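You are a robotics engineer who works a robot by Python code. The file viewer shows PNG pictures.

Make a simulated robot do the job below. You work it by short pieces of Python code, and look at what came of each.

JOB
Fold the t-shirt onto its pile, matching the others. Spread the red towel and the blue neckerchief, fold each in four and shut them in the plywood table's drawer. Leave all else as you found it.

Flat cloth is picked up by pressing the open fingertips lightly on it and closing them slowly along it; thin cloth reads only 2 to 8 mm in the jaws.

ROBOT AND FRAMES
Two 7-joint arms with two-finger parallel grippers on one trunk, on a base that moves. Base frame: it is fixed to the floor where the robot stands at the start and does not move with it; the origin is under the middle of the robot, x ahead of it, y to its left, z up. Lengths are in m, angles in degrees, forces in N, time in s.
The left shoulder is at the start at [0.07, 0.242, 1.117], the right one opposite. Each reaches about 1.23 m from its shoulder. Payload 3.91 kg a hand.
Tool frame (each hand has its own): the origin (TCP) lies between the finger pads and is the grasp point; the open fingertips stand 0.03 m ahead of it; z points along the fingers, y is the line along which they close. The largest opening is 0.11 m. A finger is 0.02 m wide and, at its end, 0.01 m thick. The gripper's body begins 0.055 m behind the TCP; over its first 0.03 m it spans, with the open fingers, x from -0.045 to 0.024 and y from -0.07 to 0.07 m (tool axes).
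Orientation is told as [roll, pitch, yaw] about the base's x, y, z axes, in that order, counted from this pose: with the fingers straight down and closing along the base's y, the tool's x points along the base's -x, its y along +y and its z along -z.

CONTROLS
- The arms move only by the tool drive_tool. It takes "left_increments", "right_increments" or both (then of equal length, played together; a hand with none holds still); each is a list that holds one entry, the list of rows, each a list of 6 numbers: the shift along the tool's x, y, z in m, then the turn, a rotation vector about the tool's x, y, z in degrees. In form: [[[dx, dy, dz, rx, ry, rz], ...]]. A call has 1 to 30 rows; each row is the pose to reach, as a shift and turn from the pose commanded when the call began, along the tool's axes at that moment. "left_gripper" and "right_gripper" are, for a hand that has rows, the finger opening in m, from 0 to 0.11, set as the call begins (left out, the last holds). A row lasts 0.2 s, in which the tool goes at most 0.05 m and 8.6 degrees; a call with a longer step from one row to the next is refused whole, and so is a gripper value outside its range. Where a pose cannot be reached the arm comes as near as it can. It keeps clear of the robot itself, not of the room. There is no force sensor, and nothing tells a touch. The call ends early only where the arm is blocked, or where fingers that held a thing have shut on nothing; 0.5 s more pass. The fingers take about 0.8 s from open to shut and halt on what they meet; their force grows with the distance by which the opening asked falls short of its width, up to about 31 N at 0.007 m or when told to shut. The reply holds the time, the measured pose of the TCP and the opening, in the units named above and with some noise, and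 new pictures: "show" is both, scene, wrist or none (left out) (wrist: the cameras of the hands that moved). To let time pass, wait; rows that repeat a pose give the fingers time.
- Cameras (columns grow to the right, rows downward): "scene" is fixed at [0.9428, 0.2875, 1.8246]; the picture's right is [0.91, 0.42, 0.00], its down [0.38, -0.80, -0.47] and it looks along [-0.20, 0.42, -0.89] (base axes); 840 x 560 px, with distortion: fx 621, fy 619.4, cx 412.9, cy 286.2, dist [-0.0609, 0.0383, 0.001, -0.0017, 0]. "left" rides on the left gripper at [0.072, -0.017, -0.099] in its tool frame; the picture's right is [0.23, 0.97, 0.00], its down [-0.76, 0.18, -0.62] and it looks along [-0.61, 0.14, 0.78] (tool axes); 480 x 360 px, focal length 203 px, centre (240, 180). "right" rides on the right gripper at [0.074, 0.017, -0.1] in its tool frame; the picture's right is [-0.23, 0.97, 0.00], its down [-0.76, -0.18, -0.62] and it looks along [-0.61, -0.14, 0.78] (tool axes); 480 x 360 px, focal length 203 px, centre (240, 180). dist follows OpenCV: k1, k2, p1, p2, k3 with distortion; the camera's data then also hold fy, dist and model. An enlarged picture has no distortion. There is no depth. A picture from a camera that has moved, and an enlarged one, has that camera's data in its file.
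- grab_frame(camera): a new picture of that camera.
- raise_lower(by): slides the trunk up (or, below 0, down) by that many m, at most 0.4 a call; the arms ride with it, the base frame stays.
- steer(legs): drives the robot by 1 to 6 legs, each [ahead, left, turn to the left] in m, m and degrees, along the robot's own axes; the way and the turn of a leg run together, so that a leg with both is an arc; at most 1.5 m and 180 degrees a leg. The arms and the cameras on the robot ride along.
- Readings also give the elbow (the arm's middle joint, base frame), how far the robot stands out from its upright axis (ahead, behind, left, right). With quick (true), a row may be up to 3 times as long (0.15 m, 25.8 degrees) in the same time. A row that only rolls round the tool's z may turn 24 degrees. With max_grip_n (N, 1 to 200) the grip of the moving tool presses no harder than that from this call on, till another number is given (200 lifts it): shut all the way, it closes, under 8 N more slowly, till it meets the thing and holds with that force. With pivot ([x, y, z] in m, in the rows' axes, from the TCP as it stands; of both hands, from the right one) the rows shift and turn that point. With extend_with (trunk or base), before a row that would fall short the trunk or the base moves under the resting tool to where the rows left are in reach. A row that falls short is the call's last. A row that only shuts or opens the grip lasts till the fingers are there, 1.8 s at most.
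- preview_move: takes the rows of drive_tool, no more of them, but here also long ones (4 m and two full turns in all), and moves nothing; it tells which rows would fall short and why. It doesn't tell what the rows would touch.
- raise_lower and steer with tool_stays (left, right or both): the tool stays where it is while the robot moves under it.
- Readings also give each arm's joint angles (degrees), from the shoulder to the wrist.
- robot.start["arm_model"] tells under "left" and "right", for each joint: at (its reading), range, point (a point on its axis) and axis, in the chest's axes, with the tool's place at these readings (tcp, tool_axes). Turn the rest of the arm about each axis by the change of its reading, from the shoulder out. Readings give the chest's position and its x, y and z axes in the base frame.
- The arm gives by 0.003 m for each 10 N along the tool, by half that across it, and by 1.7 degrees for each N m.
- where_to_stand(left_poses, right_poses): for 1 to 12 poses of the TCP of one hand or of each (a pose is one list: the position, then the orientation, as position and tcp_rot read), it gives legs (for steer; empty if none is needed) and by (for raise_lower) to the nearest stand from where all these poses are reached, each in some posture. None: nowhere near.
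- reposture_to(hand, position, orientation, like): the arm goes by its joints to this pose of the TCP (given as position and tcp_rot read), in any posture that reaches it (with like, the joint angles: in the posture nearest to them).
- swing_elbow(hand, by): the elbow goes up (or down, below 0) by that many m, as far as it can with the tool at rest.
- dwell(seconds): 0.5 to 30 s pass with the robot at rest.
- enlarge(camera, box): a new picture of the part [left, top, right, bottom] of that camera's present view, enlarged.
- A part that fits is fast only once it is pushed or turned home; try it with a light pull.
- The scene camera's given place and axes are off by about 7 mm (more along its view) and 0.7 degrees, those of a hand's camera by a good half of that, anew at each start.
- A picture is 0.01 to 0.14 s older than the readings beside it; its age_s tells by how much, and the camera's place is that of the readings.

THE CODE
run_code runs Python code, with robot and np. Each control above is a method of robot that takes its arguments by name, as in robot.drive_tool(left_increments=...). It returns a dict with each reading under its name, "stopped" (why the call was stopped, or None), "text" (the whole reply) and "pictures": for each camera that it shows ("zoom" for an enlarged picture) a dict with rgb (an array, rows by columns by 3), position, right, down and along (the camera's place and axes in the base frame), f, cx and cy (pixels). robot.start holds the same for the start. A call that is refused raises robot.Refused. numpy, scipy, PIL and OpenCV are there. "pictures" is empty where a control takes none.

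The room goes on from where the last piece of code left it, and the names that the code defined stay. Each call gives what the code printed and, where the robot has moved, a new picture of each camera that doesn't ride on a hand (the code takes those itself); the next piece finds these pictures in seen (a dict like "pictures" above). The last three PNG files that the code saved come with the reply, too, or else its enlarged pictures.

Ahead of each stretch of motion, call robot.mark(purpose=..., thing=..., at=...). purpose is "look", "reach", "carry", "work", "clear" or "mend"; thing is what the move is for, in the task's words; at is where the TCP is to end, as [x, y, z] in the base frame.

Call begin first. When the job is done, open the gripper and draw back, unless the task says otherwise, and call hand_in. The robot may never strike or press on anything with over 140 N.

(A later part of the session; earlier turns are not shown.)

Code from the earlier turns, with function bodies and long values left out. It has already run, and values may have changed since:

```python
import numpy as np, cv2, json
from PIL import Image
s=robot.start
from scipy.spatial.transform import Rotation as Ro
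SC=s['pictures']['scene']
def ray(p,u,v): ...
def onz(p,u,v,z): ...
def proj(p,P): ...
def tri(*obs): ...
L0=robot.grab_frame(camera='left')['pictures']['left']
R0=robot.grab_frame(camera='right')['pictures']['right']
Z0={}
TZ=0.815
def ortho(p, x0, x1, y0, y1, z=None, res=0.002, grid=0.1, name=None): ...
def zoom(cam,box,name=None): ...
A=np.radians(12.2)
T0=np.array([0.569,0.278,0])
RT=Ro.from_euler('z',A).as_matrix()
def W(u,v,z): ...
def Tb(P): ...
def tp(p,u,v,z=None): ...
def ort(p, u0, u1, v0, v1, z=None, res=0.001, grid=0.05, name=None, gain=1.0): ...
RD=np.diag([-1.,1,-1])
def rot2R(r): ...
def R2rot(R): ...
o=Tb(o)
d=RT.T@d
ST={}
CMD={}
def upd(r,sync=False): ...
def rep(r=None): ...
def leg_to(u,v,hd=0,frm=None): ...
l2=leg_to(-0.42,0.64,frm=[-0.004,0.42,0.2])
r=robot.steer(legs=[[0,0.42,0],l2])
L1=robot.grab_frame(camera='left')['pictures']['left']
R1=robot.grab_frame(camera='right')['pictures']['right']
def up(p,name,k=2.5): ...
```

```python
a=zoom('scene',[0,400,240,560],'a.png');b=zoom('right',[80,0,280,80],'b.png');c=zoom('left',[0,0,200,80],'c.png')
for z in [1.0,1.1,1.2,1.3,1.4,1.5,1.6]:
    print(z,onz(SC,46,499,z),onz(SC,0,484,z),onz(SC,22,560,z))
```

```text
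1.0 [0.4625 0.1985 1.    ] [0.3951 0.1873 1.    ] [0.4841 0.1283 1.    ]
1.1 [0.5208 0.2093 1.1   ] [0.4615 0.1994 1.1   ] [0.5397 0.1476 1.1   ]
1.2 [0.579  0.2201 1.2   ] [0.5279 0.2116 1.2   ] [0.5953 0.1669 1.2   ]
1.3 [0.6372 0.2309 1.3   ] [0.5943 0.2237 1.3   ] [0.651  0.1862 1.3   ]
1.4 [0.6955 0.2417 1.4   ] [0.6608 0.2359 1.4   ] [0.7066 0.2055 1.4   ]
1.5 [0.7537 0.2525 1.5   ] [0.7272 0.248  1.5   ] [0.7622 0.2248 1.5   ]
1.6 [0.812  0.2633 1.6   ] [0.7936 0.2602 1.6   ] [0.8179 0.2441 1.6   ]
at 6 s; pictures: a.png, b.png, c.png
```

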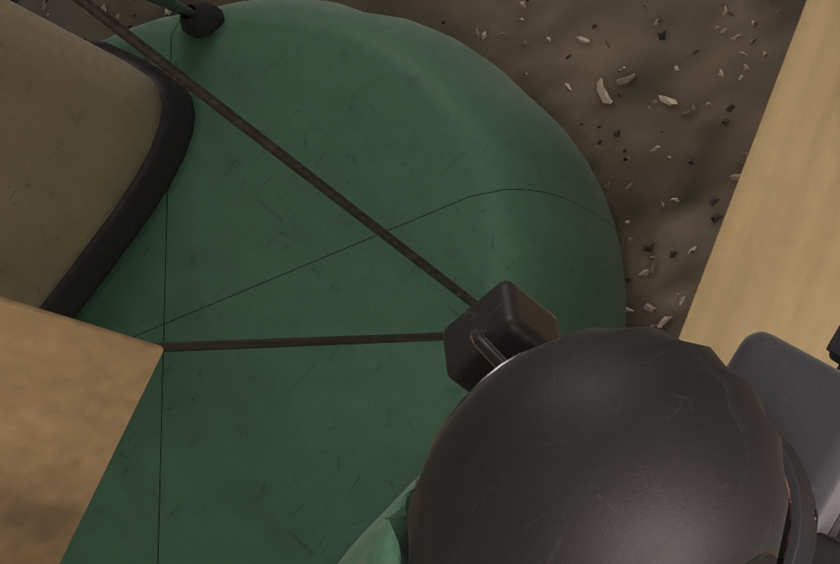

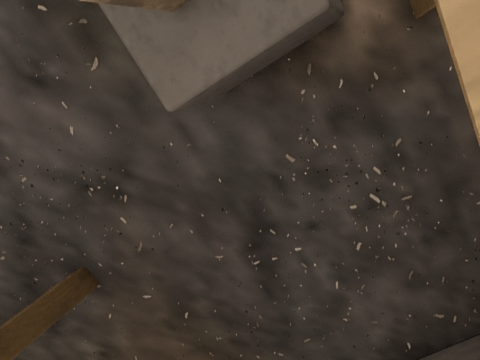

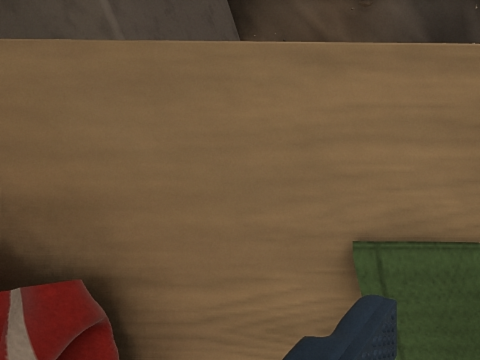

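```python
from scipy.interpolate import PchipInterpolator
from scipy.spatial.transform import Slerp
def O(yaw=0,tilt=0,roll=0,spin=0):
    # table-frame orientation: tilt>0 fingers lean toward the yawed forward, roll>0 toward its left; spin about the fingers (ccw from above)
    return RT@Ro.from_euler('z',yaw,degrees=True).as_matrix()@Ro.from_euler('y',-tilt,degrees=True).as_matrix()@Ro.from_euler('x',roll,degrees=True).as_matrix()@Ro.from_euler('z',spin,degrees=True).as_matrix()@RD
def P(u,v,z,R): return (W(u,v,z),R)
def TIP(u,v,z,R): return (W(u,v,z)-0.03*R[:,2],R)   # pose from the fingertip point
def ang(R1,R2): return np.degrees(Ro.from_matrix(R1.T@R2).magnitude())
def plan(wps,step=0.04,rstep=7.5,ease=True,smooth=True,n=None):
    # wps: {hand:[pose,...]} equal counts; returns {hand:[pose per row]}
    hs=list(wps);K={h:[CMD[h]]+list(wps[h]) for h in hs};m=len(K[hs[0]])
    seg=[max(max(np.linalg.norm(K[h][i+1][0]-K[h][i][0])/step,ang(K[h][i][1],K[h][i+1][1])/rstep) for h in hs) for i in range(m-1)]
    seg=np.maximum(seg,0.05);t=np.r_[0,np.cumsum(seg)]
    N=n or max(1,int(np.ceil(t[-1]+(1 if ease else 0))))
    while True:
        if ease and N>=4:
            w=np.ones(N);w[0]=0.55;w[-1]=0.45
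            if N>=8: w[1]=0.9;w[-2]=0.8
        else: w=np.ones(N)
        ts=np.minimum(np.cumsum(w)/w.sum()*t[-1],t[-1]);out={};ok=True
        for h in hs:
            ps=np.array([k[0] for k in K[h]])
            pp=PchipInterpolator(t,ps)(ts) if (smooth and m>2) else np.array([np.interp(ts,t,ps[:,j]) for j in range(3)]).T
            Rs=Slerp(t,Ro.from_matrix([k[1] for k in K[h]]))(ts).as_matrix()
            out[h]=list(zip(pp,Rs));q=[CMD[h]]+out[h]
            if max(np.linalg.norm(q[i+1][0]-q[i][0]) for i in range(N))>0.0495 or max(ang(q[i][1],q[i+1][1]) for i in range(N))>8.5: ok=False
        if ok: return out
        N+=1
def rows(h,poses):
    p0,R0_=CMD[h]
    return [[list(map(float,np.r_[R0_.T@(p-p0),Ro.from_matrix(R0_.T@R).as_rotvec(degrees=True)])) for p,R in poses]]
def prev(pl):
    n=len(next(iter(pl.values())));idx=np.unique(np.linspace(0,n-1,min(n,30)).round().astype(int))
    r=robot.preview_move(**{h+'_increments':rows(h,[pl[h][i] for i in idx]) for h in pl});print('PREVIEW',n,'rows:',r['text']);return r
def play(pl,grip=None,show=None,quiet=False,**kw):
    n=len(next(iter(pl.values())));nc=int(np.ceil(n/30));b=np.linspace(0,n,nc+1).round().astype(int)
    for i in range(nc):
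        a={h+'_increments':rows(h,pl[h][b[i]:b[i+1]]) for h in pl}
        if grip is not None and i==0:
            for h in pl:
                g=grip.get(h) if isinstance(grip,dict) else grip
                if g is not None: a[h+'_gripper']=float(g)
        if show and i==nc-1: a['show']=show
        r=robot.drive_tool(**a,**kw);upd(r)
        for h in pl: CMD[h]=pl[h][b[i+1]-1]
        if r['stopped'] or 'short' in r['text']:
            print('!!',r['text'])
            if 'measured one' in r['text']: upd(r,True)
            break
    if not quiet: rep()
    return r
def go(step=0.04,rstep=7.5,grip=None,show=None,quiet=False,smooth=True,kw={},**wps):
    return play(plan(wps,step,rstep,smooth=smooth),grip=grip,show=show,quiet=quiet,**kw)
def cam(h): return robot.grab_frame(camera=h)['pictures'][h]
def mark(purpose,thing,pose): robot.mark(purpose=purpose,thing=thing,at=[float(x) for x in pose[0]])
look=P(0.02,0.62,1.15,O(-95,55))
pl=plan({'left':[look]});r=prev(pl);print(r.keys())
```

```text
PREVIEW 14 rows: every row is in reach
dict_keys(['stopped', 'text', 'every row is in reach', 'pictures'])
at 6 s; pictures: scene
```

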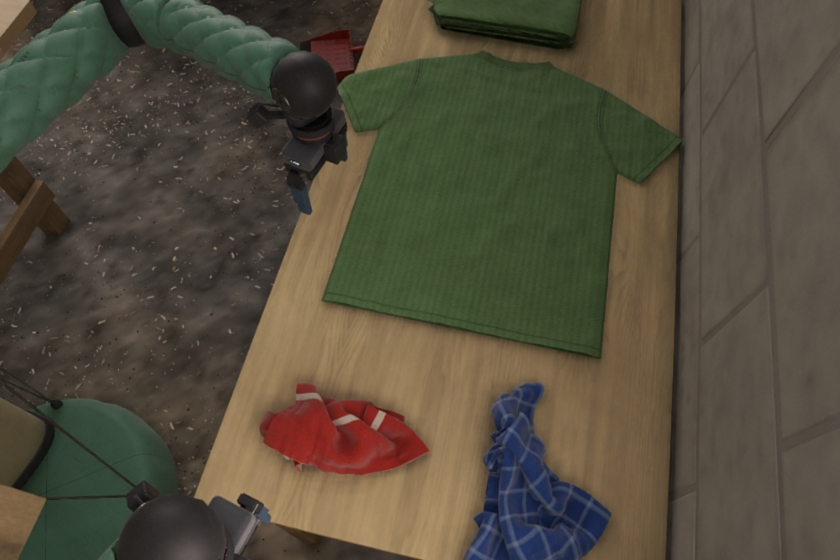

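```python
look=P(0.0,0.62,1.15,O(-97,64))
mark('look','post in the way of the right arm',look)
r=go(left=[look])
L2=cam('left');up(L2,'a.png',3)
```

```text
left [-0.0019  0.6194  1.1514] rot [ -0.2 -63.9 -96.6] w 0.11 err [-0.0019 -0.0006  0.0014] elb [-0.41  0.72  0.98] [-29.4, 70.7, 64.1, 94.2, 144.8, -112.0, -63.3]
right [ 0.1514 -0.0658  1.0531] rot [  0.    0.1 -12.2] w 0.11 err [-0.0001  0.     -0.0001] elb [-0.09 -0.51  1.18] [96.5, 17.7, -83.8, 96.1, 96.8, -97.1, 79.1]
t 9.9 base [-0.5863 -0.0159] -12.4 chest z 1.1161 out [0.78, 0.27, 0.99, 0.44] stopped None
at 10 s; pictures: scene, a.png
```

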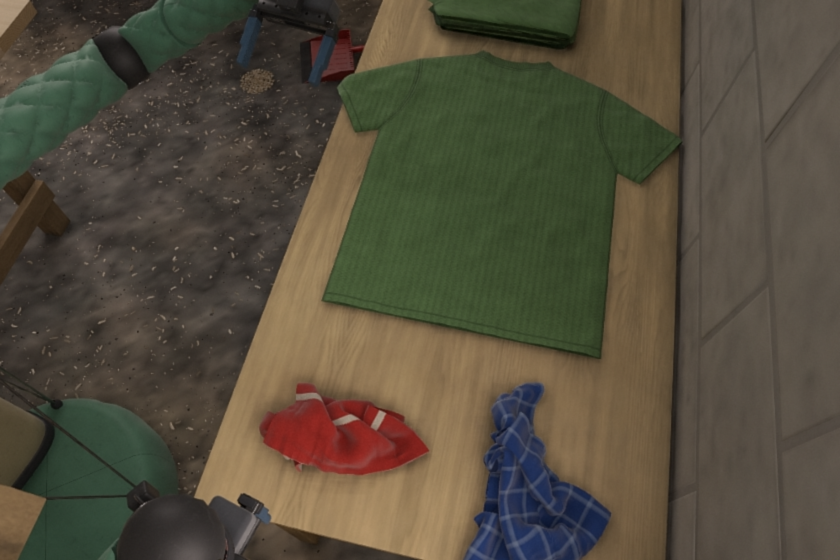

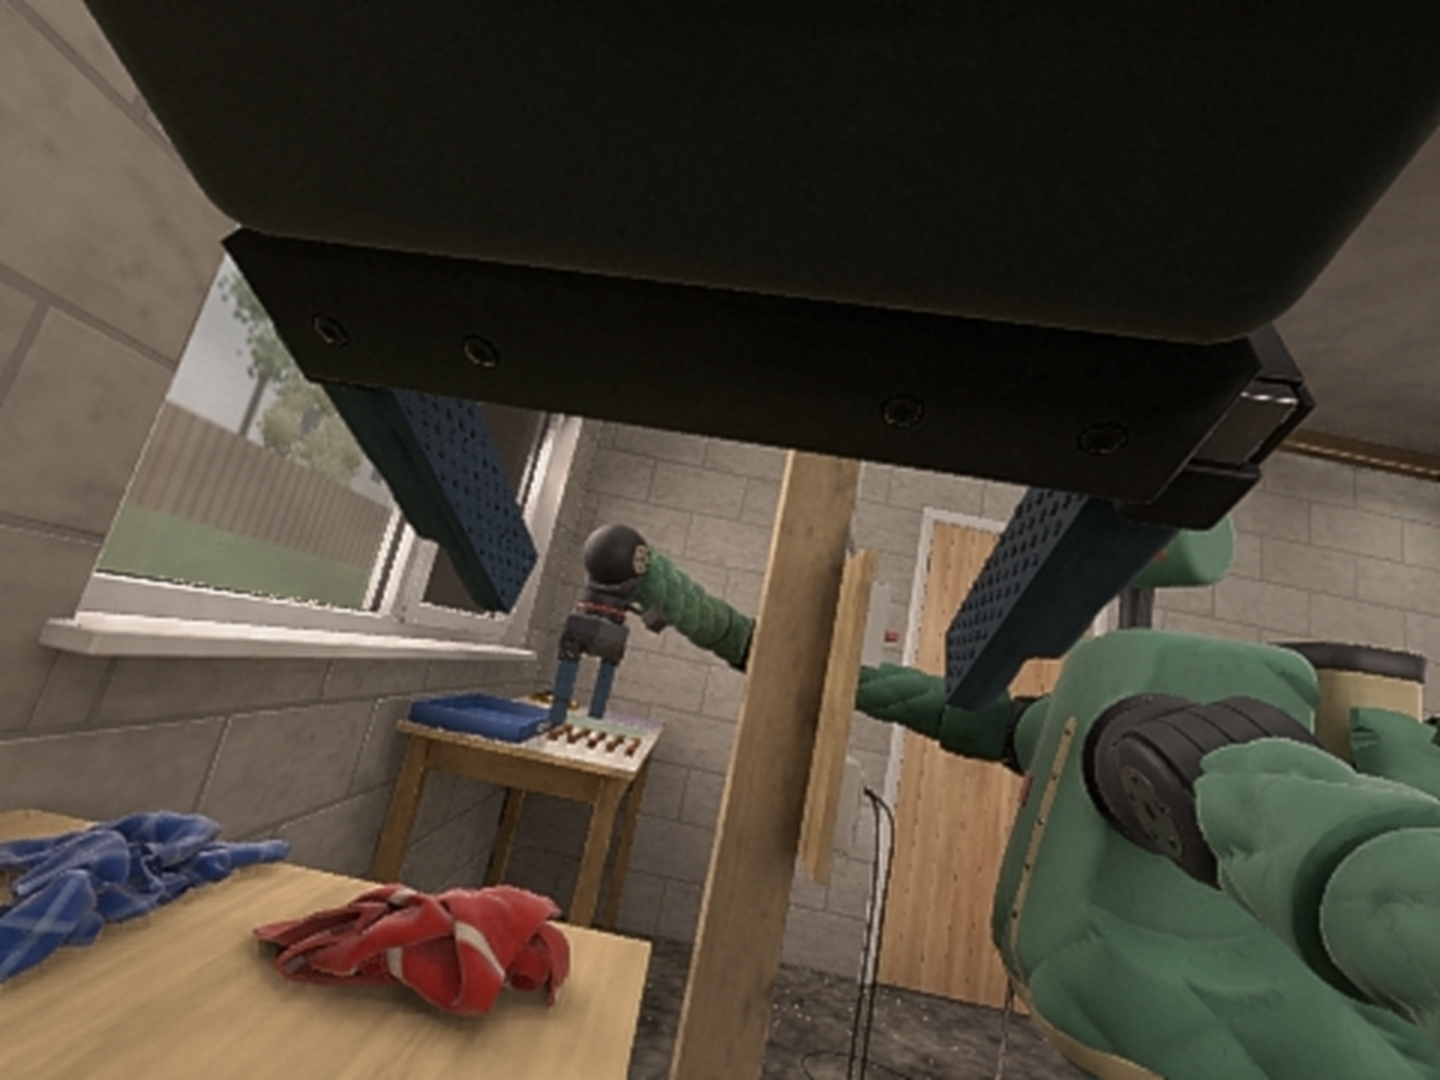

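```python
def uu(X,Y,k=3): return (479.5-X/k+0.0,359.5-Y/k)
def onv(p,u,v,val,ax=1):
    o,d=ray(p,u,v);o=Tb(o);d=RT.T@d;return o+d*(val-o[ax])/d[ax]
print('cam',Tb(L2['position']))
print('block',[Tb([*q,0.3]).round(3) for q in [(0.338,0.14),(0.612,0.21),(0.665,-0.06),(0.39,-0.13)]])
for n,q in dict(postL1=(790,452),postL2=(670,1078),postR1=(860,462),postR2=(755,1078),boardT=(876,550),boardB=(826,882),box1=(890,582),cable=(893,830),tabcorner=(651,941)).items():
    print(n,[onv(L2,*uu(*q),v).round(3) for v in (0,-0.05,-0.15,-0.25)])
print([Tb(onz(SC,46,499,z)).round(3) for z in (1.0,1.1,1.2,1.3,1.4)])
def zup(h,box,name,k=2):
    p=zoom(h,box);im=Image.fromarray(np.rot90(p['rgb'],2));im.resize((im.width*k,im.height*k),Image.LANCZOS).save(name);return p
a=zup('left',[130,40,290,220],'a.png');b=zup('left',[245,50,365,140],'b.png')
```

```text
cam [-0.0043  0.7409  1.1287]
block [array([-0.255, -0.086,  0.3  ]), array([ 0.028, -0.076,  0.3  ]), array([ 0.022, -0.351,  0.3  ]), array([-0.261, -0.361,  0.3  ])]
postL1 [array([-0.051,  0.   ,  1.411]), array([-0.054, -0.05 ,  1.43 ]), array([-0.06 , -0.15 ,  1.468]), array([-0.066, -0.25 ,  1.506])]
postL2 [array([-0.053,  0.   ,  0.705]), array([-0.056, -0.05 ,  0.676]), array([-0.063, -0.15 ,  0.619]), array([-0.07 , -0.25 ,  0.561])]
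postR1 [array([-0.141,  0.   ,  1.417]), array([-0.15 , -0.05 ,  1.436]), array([-0.168, -0.15 ,  1.475]), array([-0.187, -0.25 ,  1.514])]
postR2 [array([-0.141, -0.   ,  0.722]), array([-0.15 , -0.05 ,  0.695]), array([-0.168, -0.15 ,  0.64 ]), array([-0.187, -0.25 ,  0.585])]
boardT [array([-0.179,  0.   ,  1.307]), array([-0.19, -0.05,  1.32]), array([-0.214, -0.15 ,  1.344]), array([-0.237, -0.25 ,  1.368])]
boardB [array([-0.182,  0.   ,  0.923]), array([-0.194, -0.05 ,  0.909]), array([-0.218, -0.15 ,  0.881]), array([-0.242, -0.25 ,  0.853])]
box1 [array([-0.202,  0.   ,  1.271]), array([-0.215, -0.05 ,  1.281]), array([-0.242, -0.15 ,  1.3  ]), array([-0.268, -0.25 ,  1.32 ])]
cable [array([-0.247,  0.   ,  0.991]), array([-0.264, -0.05 ,  0.982]), array([-0.297, -0.15 ,  0.964]), array([-0.329, -0.25 ,  0.945])]
tabcorner [array([-0.004,  0.   ,  0.826]), array([-0.004, -0.05 ,  0.806]), array([-0.004, -0.15 ,  0.765]), array([-0.004, -0.25 ,  0.724])]
[array([-0.121, -0.055,  1.   ]), array([-0.062, -0.057,  1.1  ]), array([-0.002, -0.059,  1.2  ]), array([ 0.057, -0.06 ,  1.3  ]), array([ 0.116, -0.062,  1.4  ])]
at 10 s; pictures: a.png, b.png
```

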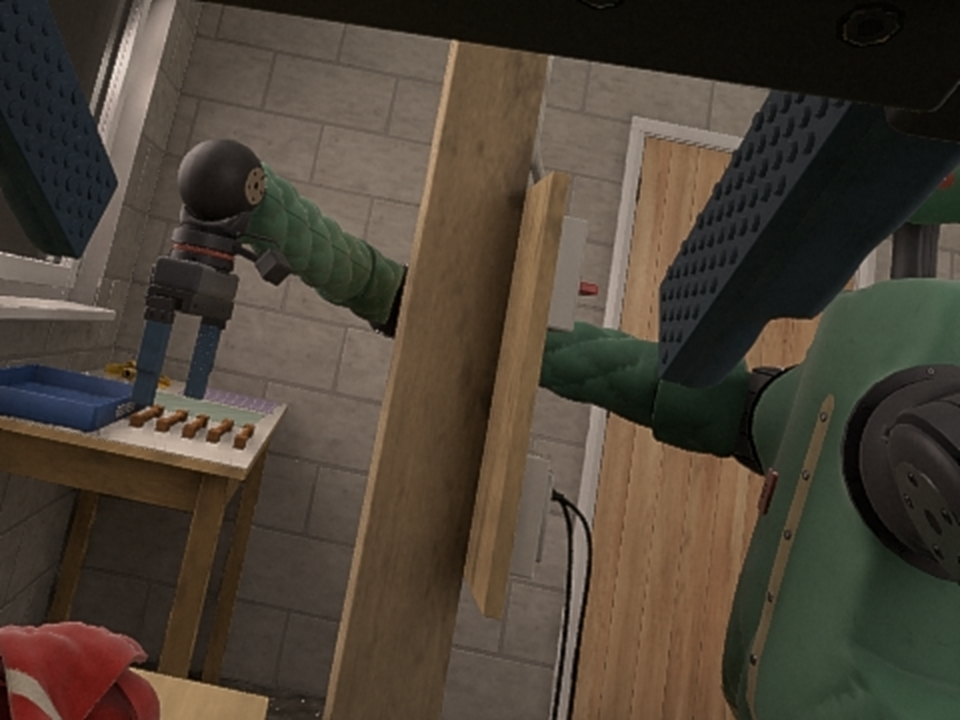

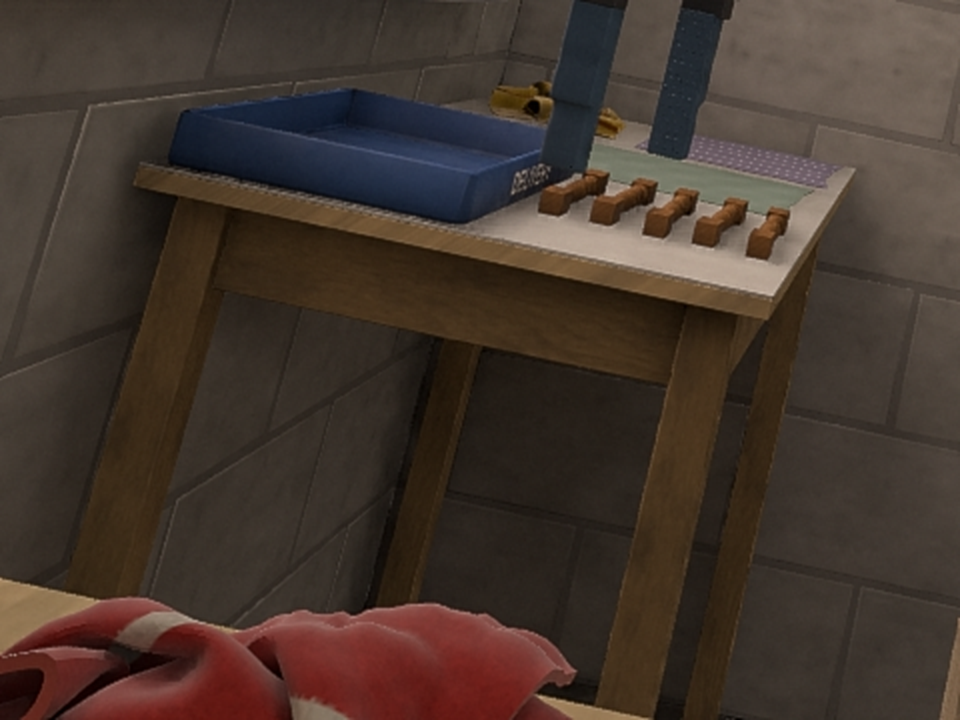

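```python
S=np.array([-0.57,-0.267])
def pol(th,r,z,yaw,tilt=0): return P(S[0]+r*np.cos(np.radians(th)),S[1]+r*np.sin(np.radians(th)),z,O(yaw,tilt))
rw=[pol(-2,0.74,1.06,-22),pol(-22,0.735,1.07,-34,4),pol(-43,0.75,1.08,-46,8),pol(-64,0.80,1.08,-58,12)]
lw=[P(0.015,0.57,1.15,O(-73,48)),P(0.03,0.52,1.15,O(-49,32)),P(0.045,0.46,1.15,O(-24,16)),P(0.06,0.41,1.15,O(0,0))]
pl=plan({'left':lw,'right':rw});r=prev(pl)
if r['every row is in reach']:
    mark('mend','free the right arm from the post',rw[-1])
    r=play(pl)
    R2=cam('right');up(R2,'a.png',3)
```

```text
PREVIEW 28 rows: every row is in reach
at 10 s; pictures: scene
```

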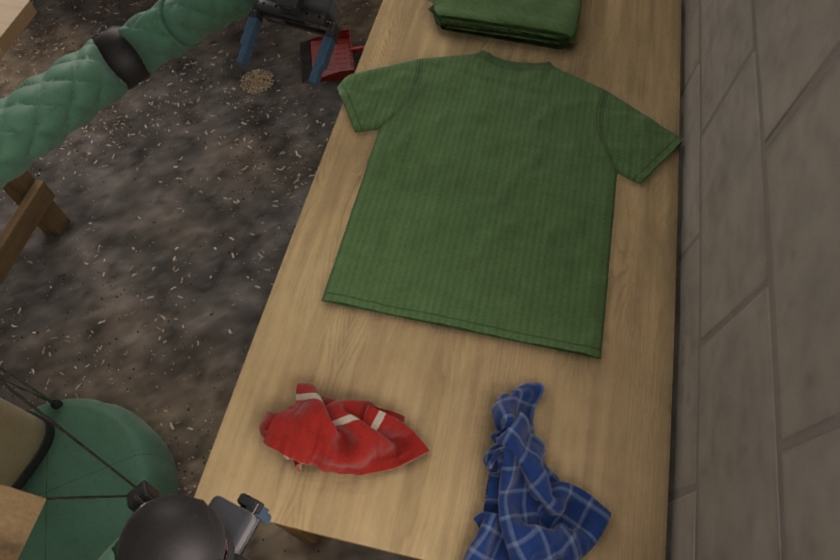

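```python
print(repr(r['every row is in reach']))
def okp(pl): return 'every row is in reach' in prev(pl)['text']
mark('mend','free the right arm from the post',rw[-1])
r=play(pl)
R2=cam('right');up(R2,'a.png',3)
```

```text
''
left [0.0582 0.409  1.1521] rot [ 0.1 -0.2 -0.1] w 0.11 err [-0.0018 -0.001   0.0021] elb [-0.3   0.71  1.16] [-41.2, 93.6, 66.9, 117.3, 104.6, -110.9, 45.1]
right [-0.2206 -0.9863  1.0813] rot [  0.1 -12.1 -57.9] w 0.11 err [-0.0013 -0.0002  0.0013] elb [-0.7  -0.8   1.12] [96.7, 95.5, -79.0, 93.7, 82.1, -98.5, 42.0]
t 16.8 base [-0.5863 -0.0159] -12.4 chest z 1.1133 out [0.62, 0.27, 0.86, 0.92] stopped None
at 17 s; pictures: scene, a.png
```

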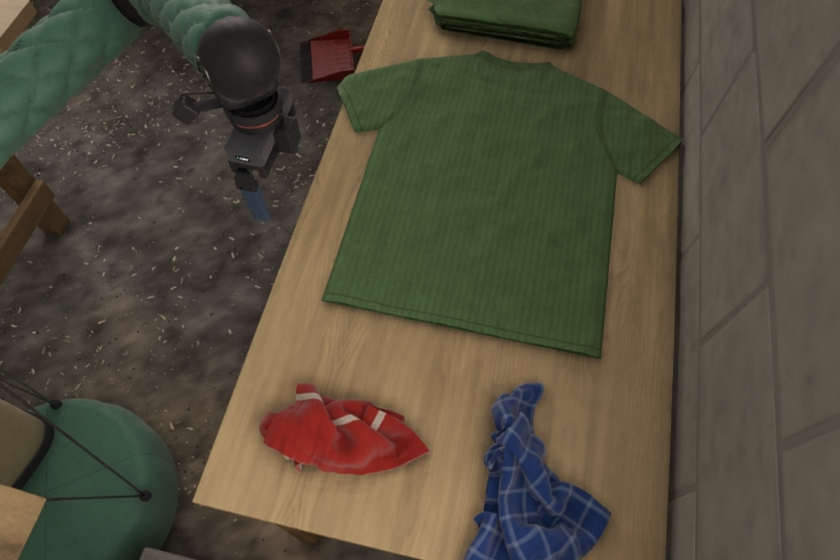

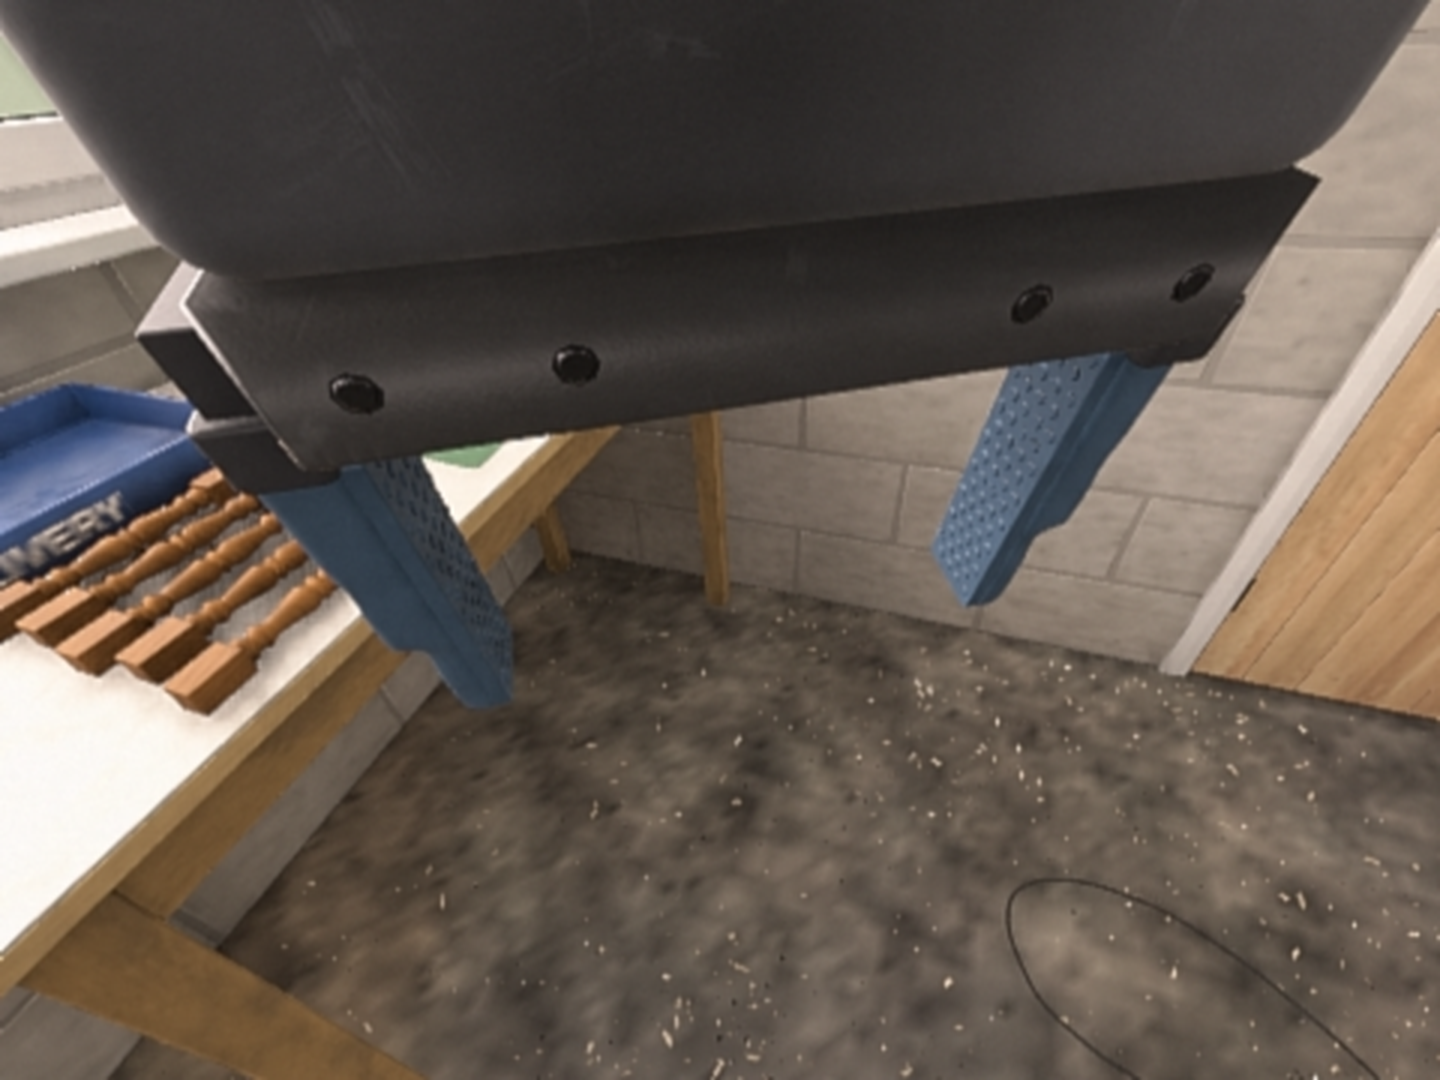

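```python
rw=[pol(-77,0.85,1.08,-72,10),pol(-90,0.88,1.08,-88,8)]
mark('mend','free the right arm from the post',rw[-1])
r=go(right=rw)
R3=cam('right');up(R3,'a.png',2)
if not r['stopped'] and Tb(ST['right_elbow'])[0]>-0.92:
    l=leg_to(-0.48,0.84,hd=-12.4);print(l)
    mark('reach','t-shirt',P(0.165,1.265,1.15,O()))
    r=robot.steer(legs=[l]);upd(r,True);rep()
    L3=cam('left');up(L3,'b.png',3);R4=cam('right');up(R4,'c.png',2)
```

```text
left [0.0585 0.4084 1.152 ] rot [ 0.1 -0.2 -0.1] w 0.11 err [-0.0015 -0.0016  0.002 ] elb [-0.3   0.71  1.16] [-41.6, 93.6, 66.6, 117.3, 104.3, -110.5, 44.9]
right [-0.5712 -1.1478  1.0807] rot [ -0.1  -7.9 -87.8] w 0.11 err [-0.0012 -0.0008  0.0007] elb [-0.85 -0.74  1.11] [95.9, 113.0, -74.7, 77.2, 77.7, -103.2, 36.7]
t 19.6 base [-0.5863 -0.0159] -12.4 chest z 1.1166 out [0.6, 0.27, 0.86, 1.14] stopped None
[-0.07997043603537278, 0.8587195315992598, -1.0547118733938987e-15]
left [0.1588 1.2703 1.1519] rot [ 0.1 -0.2  0.1] w 0.11 err [0. 0. 0.] elb [-0.2   1.57  1.16] [-41.6, 93.6, 66.6, 117.3, 104.3, -110.5, 44.9]
right [-0.4649 -0.2884  1.0819] rot [ -0.2  -8.  -87.5] w 0.11 err [0. 0. 0.] elb [-0.75  0.12  1.11] [95.9, 113.1, -74.6, 77.3, 77.7, -103.3, 36.7]
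t 24.7 base [-0.4859  0.8356] -12.1 chest z 1.1167 out [0.6, 0.27, 0.86, 1.14] stopped None
at 25 s; pictures: scene, a.png, b.png, c.png
```

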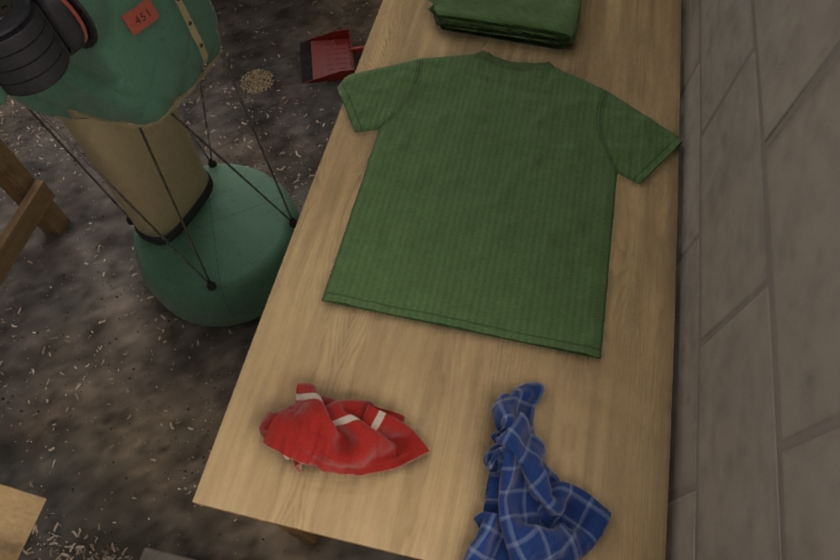

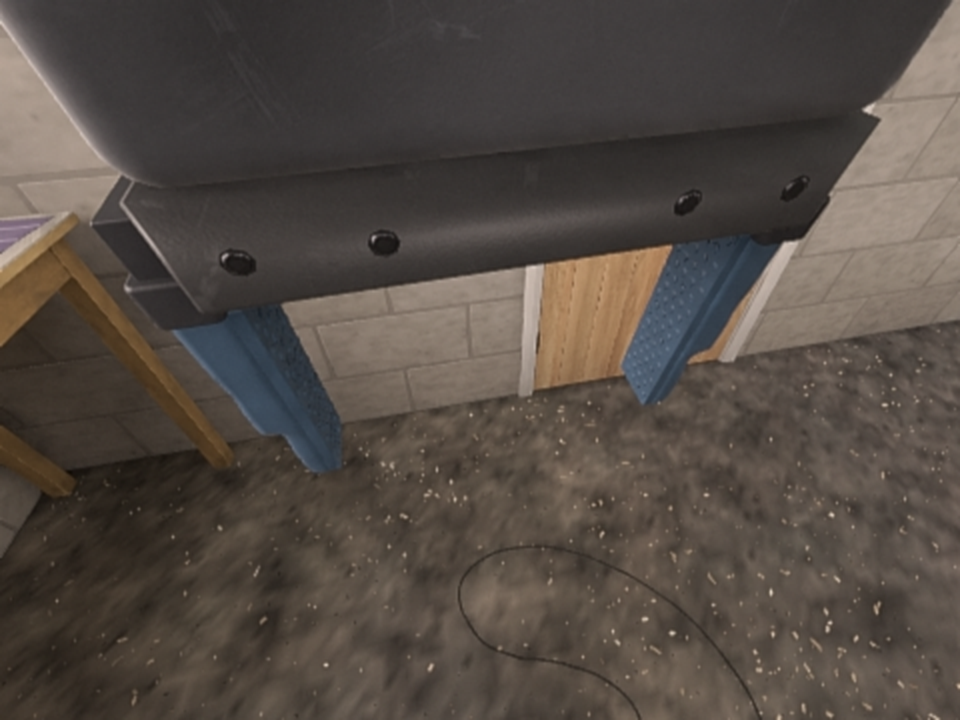

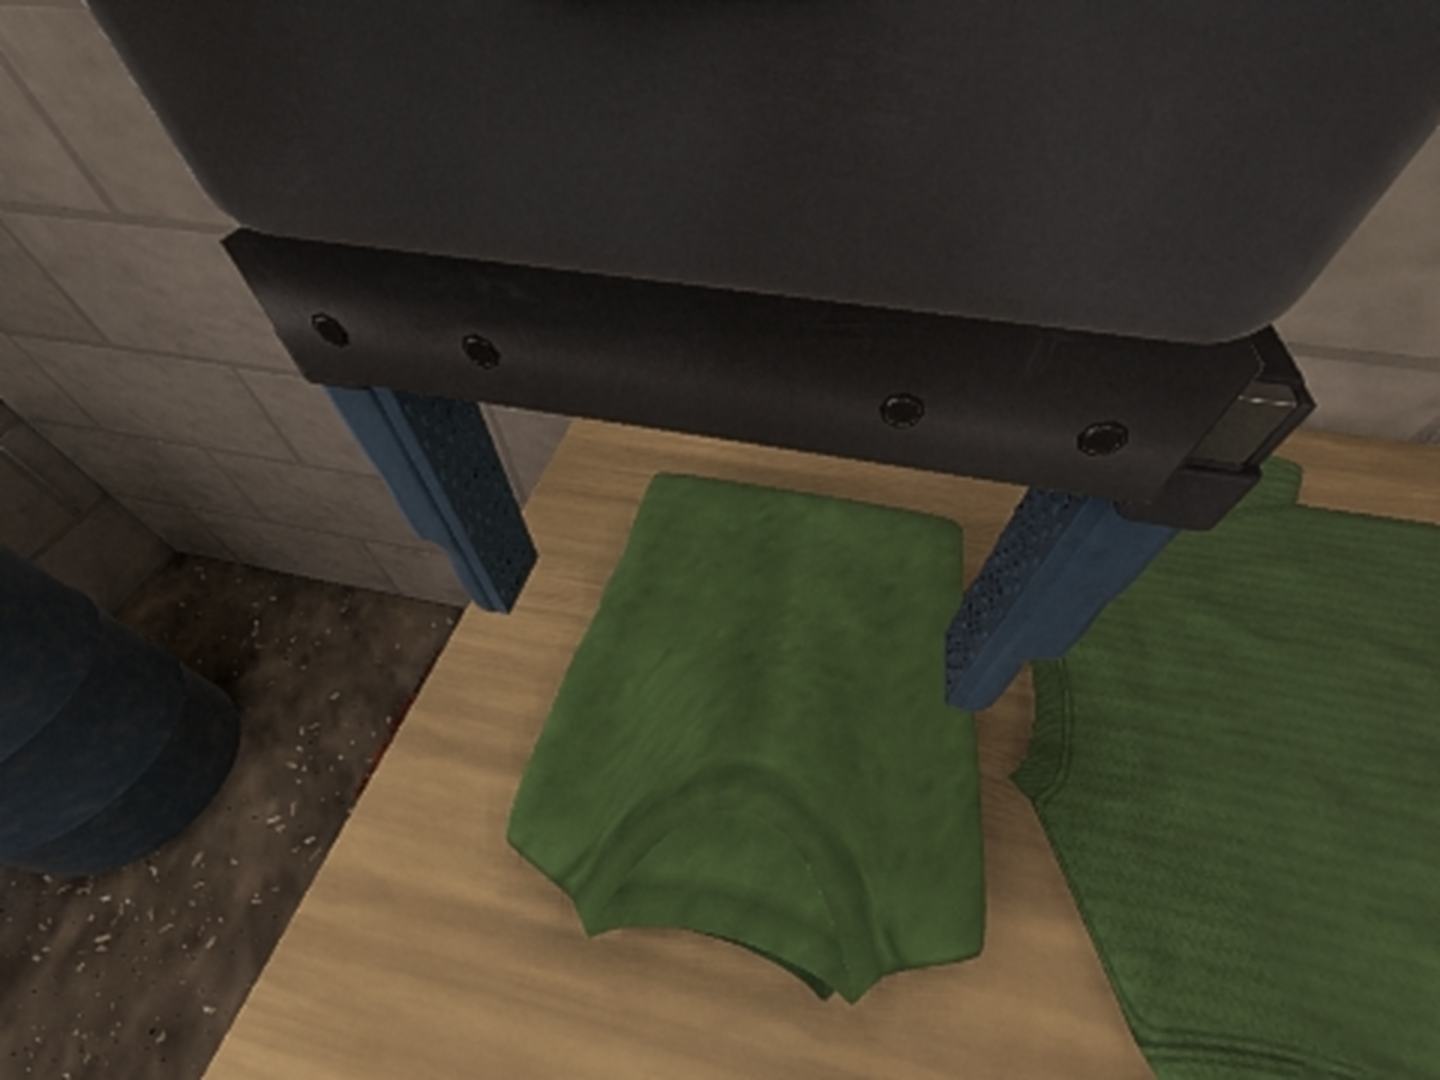

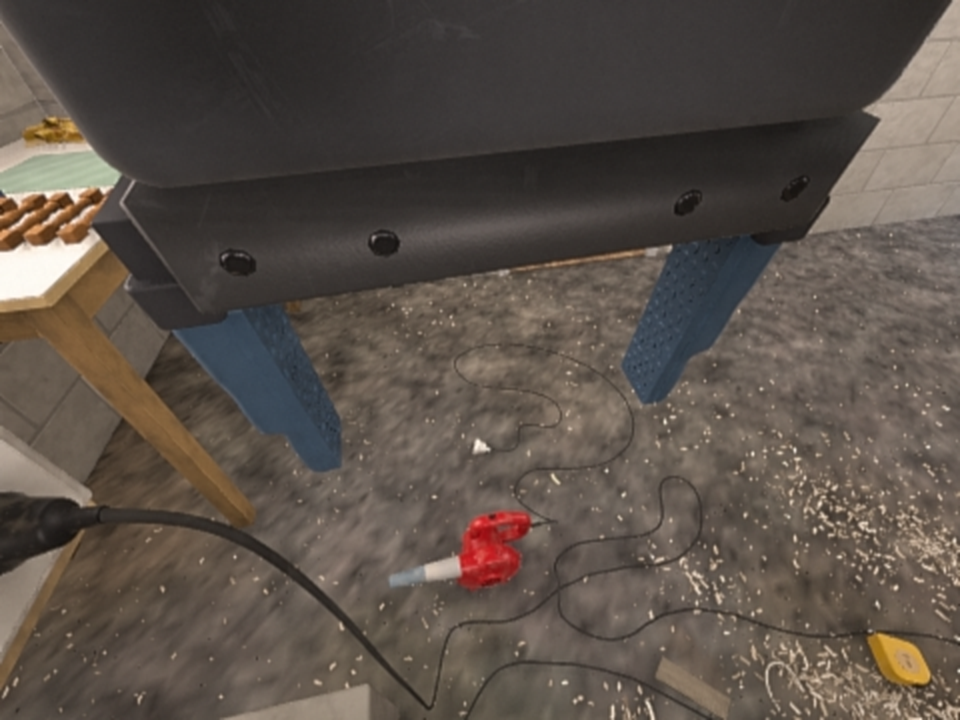

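```python
zp=Z0['pile']
for n,a,b in [('tip',(104,22),(855,1003)),('shoulder',(135,78),(983,955)),('far',(660,150),(962,525))]:
    X,e=tri((zp,*a),(L3,*uu(*b)));print(n,Tb(X),e)
X,e=tri((zp,316,217),(L3,*uu(1011,776)));print('shirt collar tip',Tb(X),e)
X,e=tri((SC,323,300),(L0,236,120),(L1,*uu(831,647,2.5)));print('hem',Tb(X),e)
X,e=tri((L0,236,120),(L1,*uu(831,647,2.5)));print('hem LL',Tb(X),e)
X,e=tri((SC,379,128),(L1,*uu(130,645,2.5)));print('pit',Tb(X),e)
ort(L3,0,0.75,0.95,1.6,z=0.865,name='a.png',res=0.0008,gain=1.3);
ort(L3,0,0.75,0.95,1.6,z=0.817,name='b.png',res=0.0008,gain=1.3);
```

```text
tip [0.1139 1.1874 0.8532] [0.002, 0.002]
shoulder [0.1473 1.1261 0.8654] [0.0009, 0.0009]
far [0.4604 1.1325 0.8601] [0.0077, 0.0077]
shirt collar tip [0.2684 1.0877 0.816 ] [0.0031, 0.0031]
hem [0.0967 0.3826 0.8159] [0.0007, 0.0014, 0.0009]
hem LL [0.0986 0.3812 0.8107] [0.0002, 0.0002]
pit [0.093  0.8034 0.808 ] [0.0053, 0.0053]
at 25 s; pictures: a.png, b.png
```

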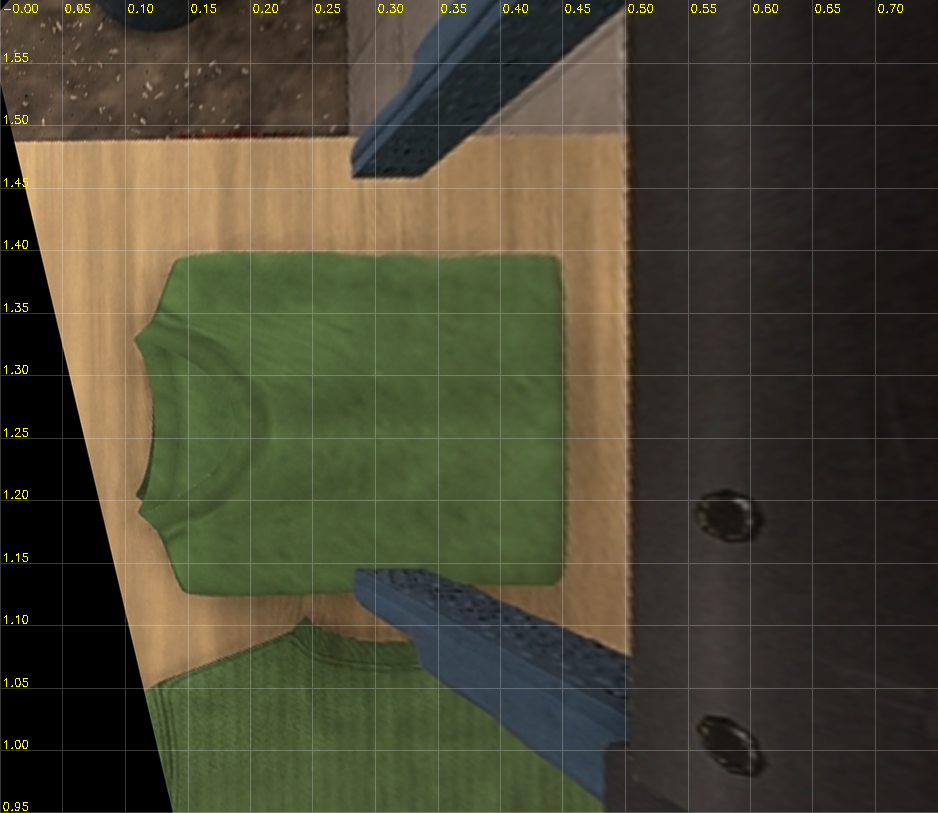

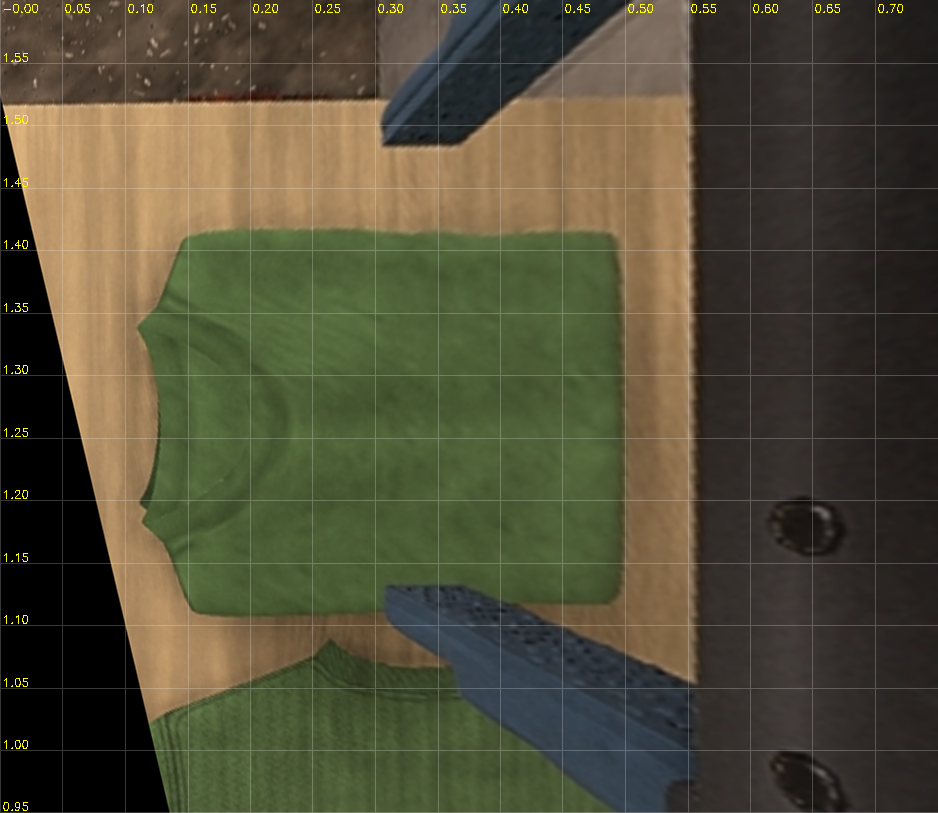

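```python
rw=[P(-0.47,-0.06,1.08,O(-62,8)),P(-0.41,0.10,1.06,O(-18,14)),P(-0.24,0.22,1.02,O(28,24))]
lw=[P(0.13,1.19,1.12,O(-15)),P(0.10,1.11,1.08,O(-35)),P(0.07,1.03,1.04,O(-55))]
pl=plan({'left':lw,'right':rw})
if okp(pl):
    mark('reach','t-shirt',rw[-1])
    r=play(pl)
    R5=cam('right');up(R5,'a.png',3);L4=cam('left');up(L4,'b.png',2)
```

```text
PREVIEW 19 rows: every row is in reach
left [0.0709 1.0297 1.0392] rot [  0.1   0.2 -54.7] w 0.11 err [ 0.0009 -0.0003 -0.0008] elb [-0.09  1.51  1.25] [-48.4, 110.7, 60.2, 137.4, 106.3, -86.7, 21.2]
right [-0.2397  0.2191  1.0196] rot [  0.3 -23.9  27.8] w 0.11 err [ 0.0003 -0.0009 -0.0004] elb [-0.79  0.16  1.07] [101.9, 119.8, -85.8, 138.8, 105.4, -81.4, -19.9]
t 29.5 base [-0.4859  0.8355] -12.1 chest z 1.1161 out [0.56, 0.27, 0.82, 0.81] stopped None
at 30 s; pictures: scene, a.png, b.png
```

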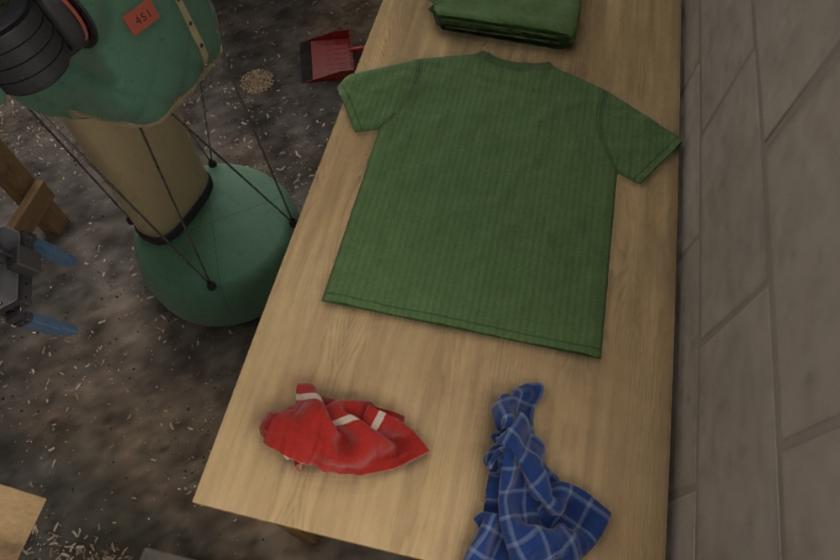

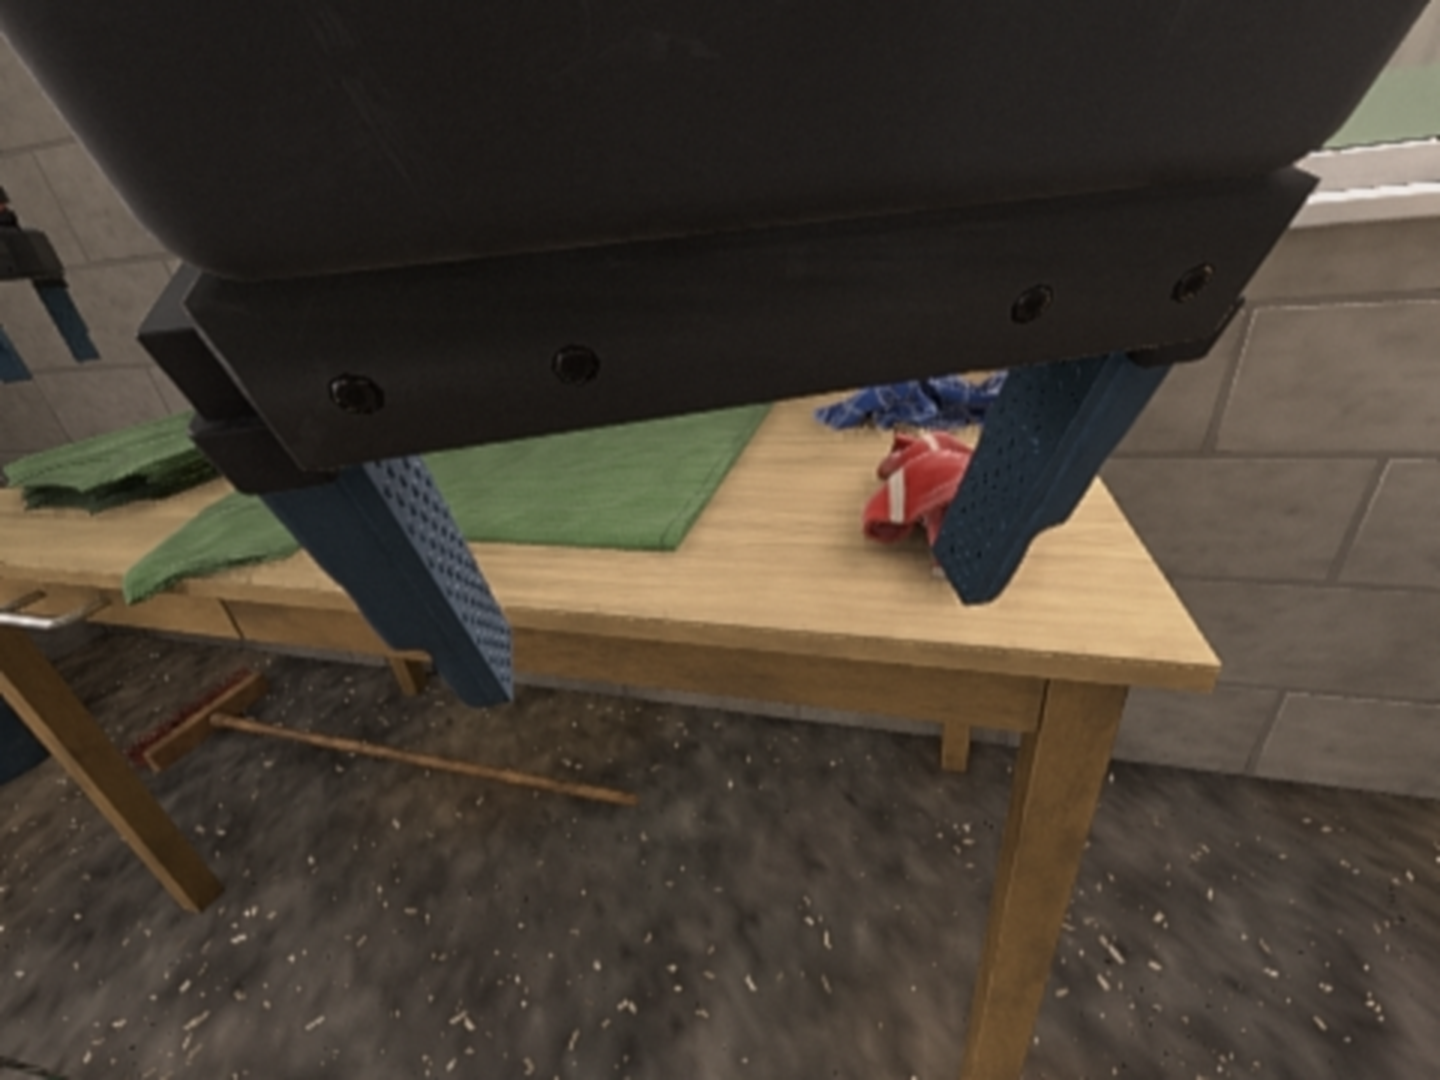

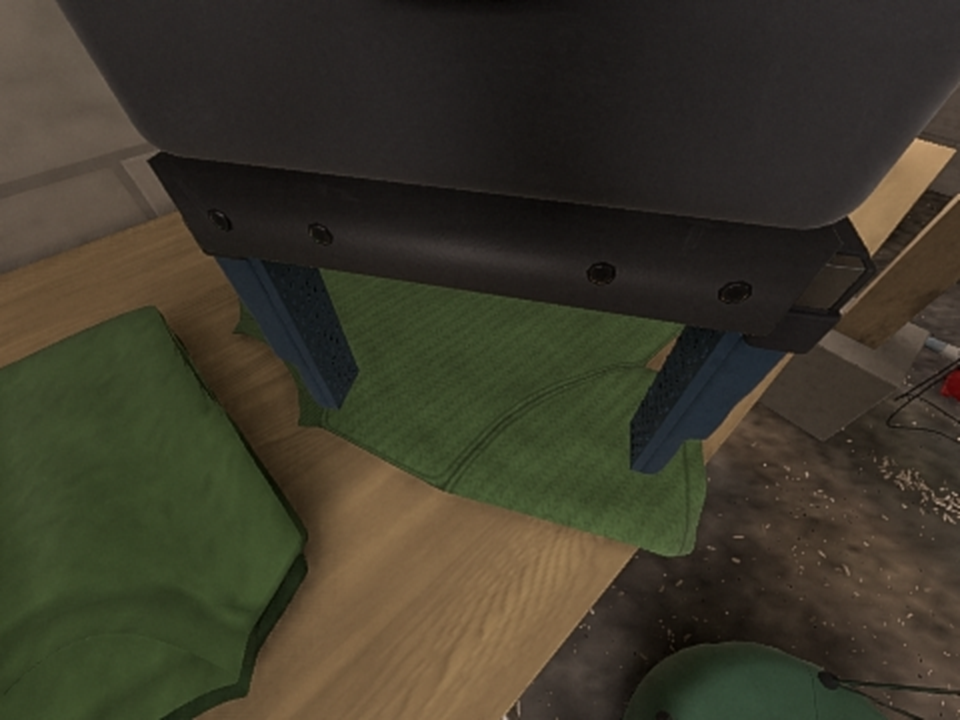

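```python
zd=zup('right',[370,120,480,200],'a.png');zs=zup('left',[110,60,230,150],'b.png')
for n,q in dict(edge_r=(1220,664),edge_rb=(1212,692),dr_top=(222,601),dr_bot=(243,638),ap_bot=(1037,733),h1=(50,625),h2=(100,607),h3=(40,595)).items():
    print(n,[onv(R5,*uu(*q),u,0).round(3) for u in (-0.04,0.0,0.02,0.035)])
X,e=tri((SC,194,501),(R5,*uu(1220,664)),(L2,*uu(651,941)));print('corner',Tb(X),e)
X,e=tri((SC,323,300),(R5,*uu(675,549)),(L1,*uu(831,647,2.5)));print('hem',Tb(X),e)
```

```text
edge_r [array([-0.04 ,  0.022,  0.851]), array([0.   , 0.001, 0.821]), array([ 0.02 , -0.01 ,  0.806]), array([ 0.035, -0.018,  0.794])]
edge_rb [array([-0.04 ,  0.021,  0.832]), array([ 0.   , -0.   ,  0.799]), array([ 0.02 , -0.011,  0.783]), array([ 0.035, -0.019,  0.771])]
dr_top [array([-0.04 ,  0.753,  0.823]), array([0.   , 0.829, 0.788]), array([0.02 , 0.866, 0.771]), array([0.035, 0.895, 0.759])]
dr_bot [array([-0.04 ,  0.754,  0.782]), array([0.   , 0.829, 0.742]), array([0.02 , 0.867, 0.723]), array([0.035, 0.895, 0.708])]
ap_bot [array([-0.04 ,  0.099,  0.788]), array([0.   , 0.088, 0.749]), array([0.02 , 0.082, 0.729]), array([0.035, 0.078, 0.715])]
h1 [array([-0.04 ,  1.044,  0.765]), array([0.   , 1.158, 0.723]), array([0.02 , 1.215, 0.702]), array([0.035, 1.257, 0.687])]
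h2 [array([-0.04 ,  0.936,  0.799]), array([0.   , 1.035, 0.761]), array([0.02 , 1.084, 0.743]), array([0.035, 1.122, 0.729])]
h3 [array([-0.04 ,  1.022,  0.805]), array([0.   , 1.133, 0.769]), array([0.02 , 1.188, 0.75 ]), array([0.035, 1.229, 0.737])]
corner [-0.001  -0.0002  0.8232] [0.0037, 0.0022, 0.0043]
hem [0.0982 0.3809 0.8181] [0.0016, 0.0044, 0.0033]
at 30 s; pictures: a.png, b.png
```

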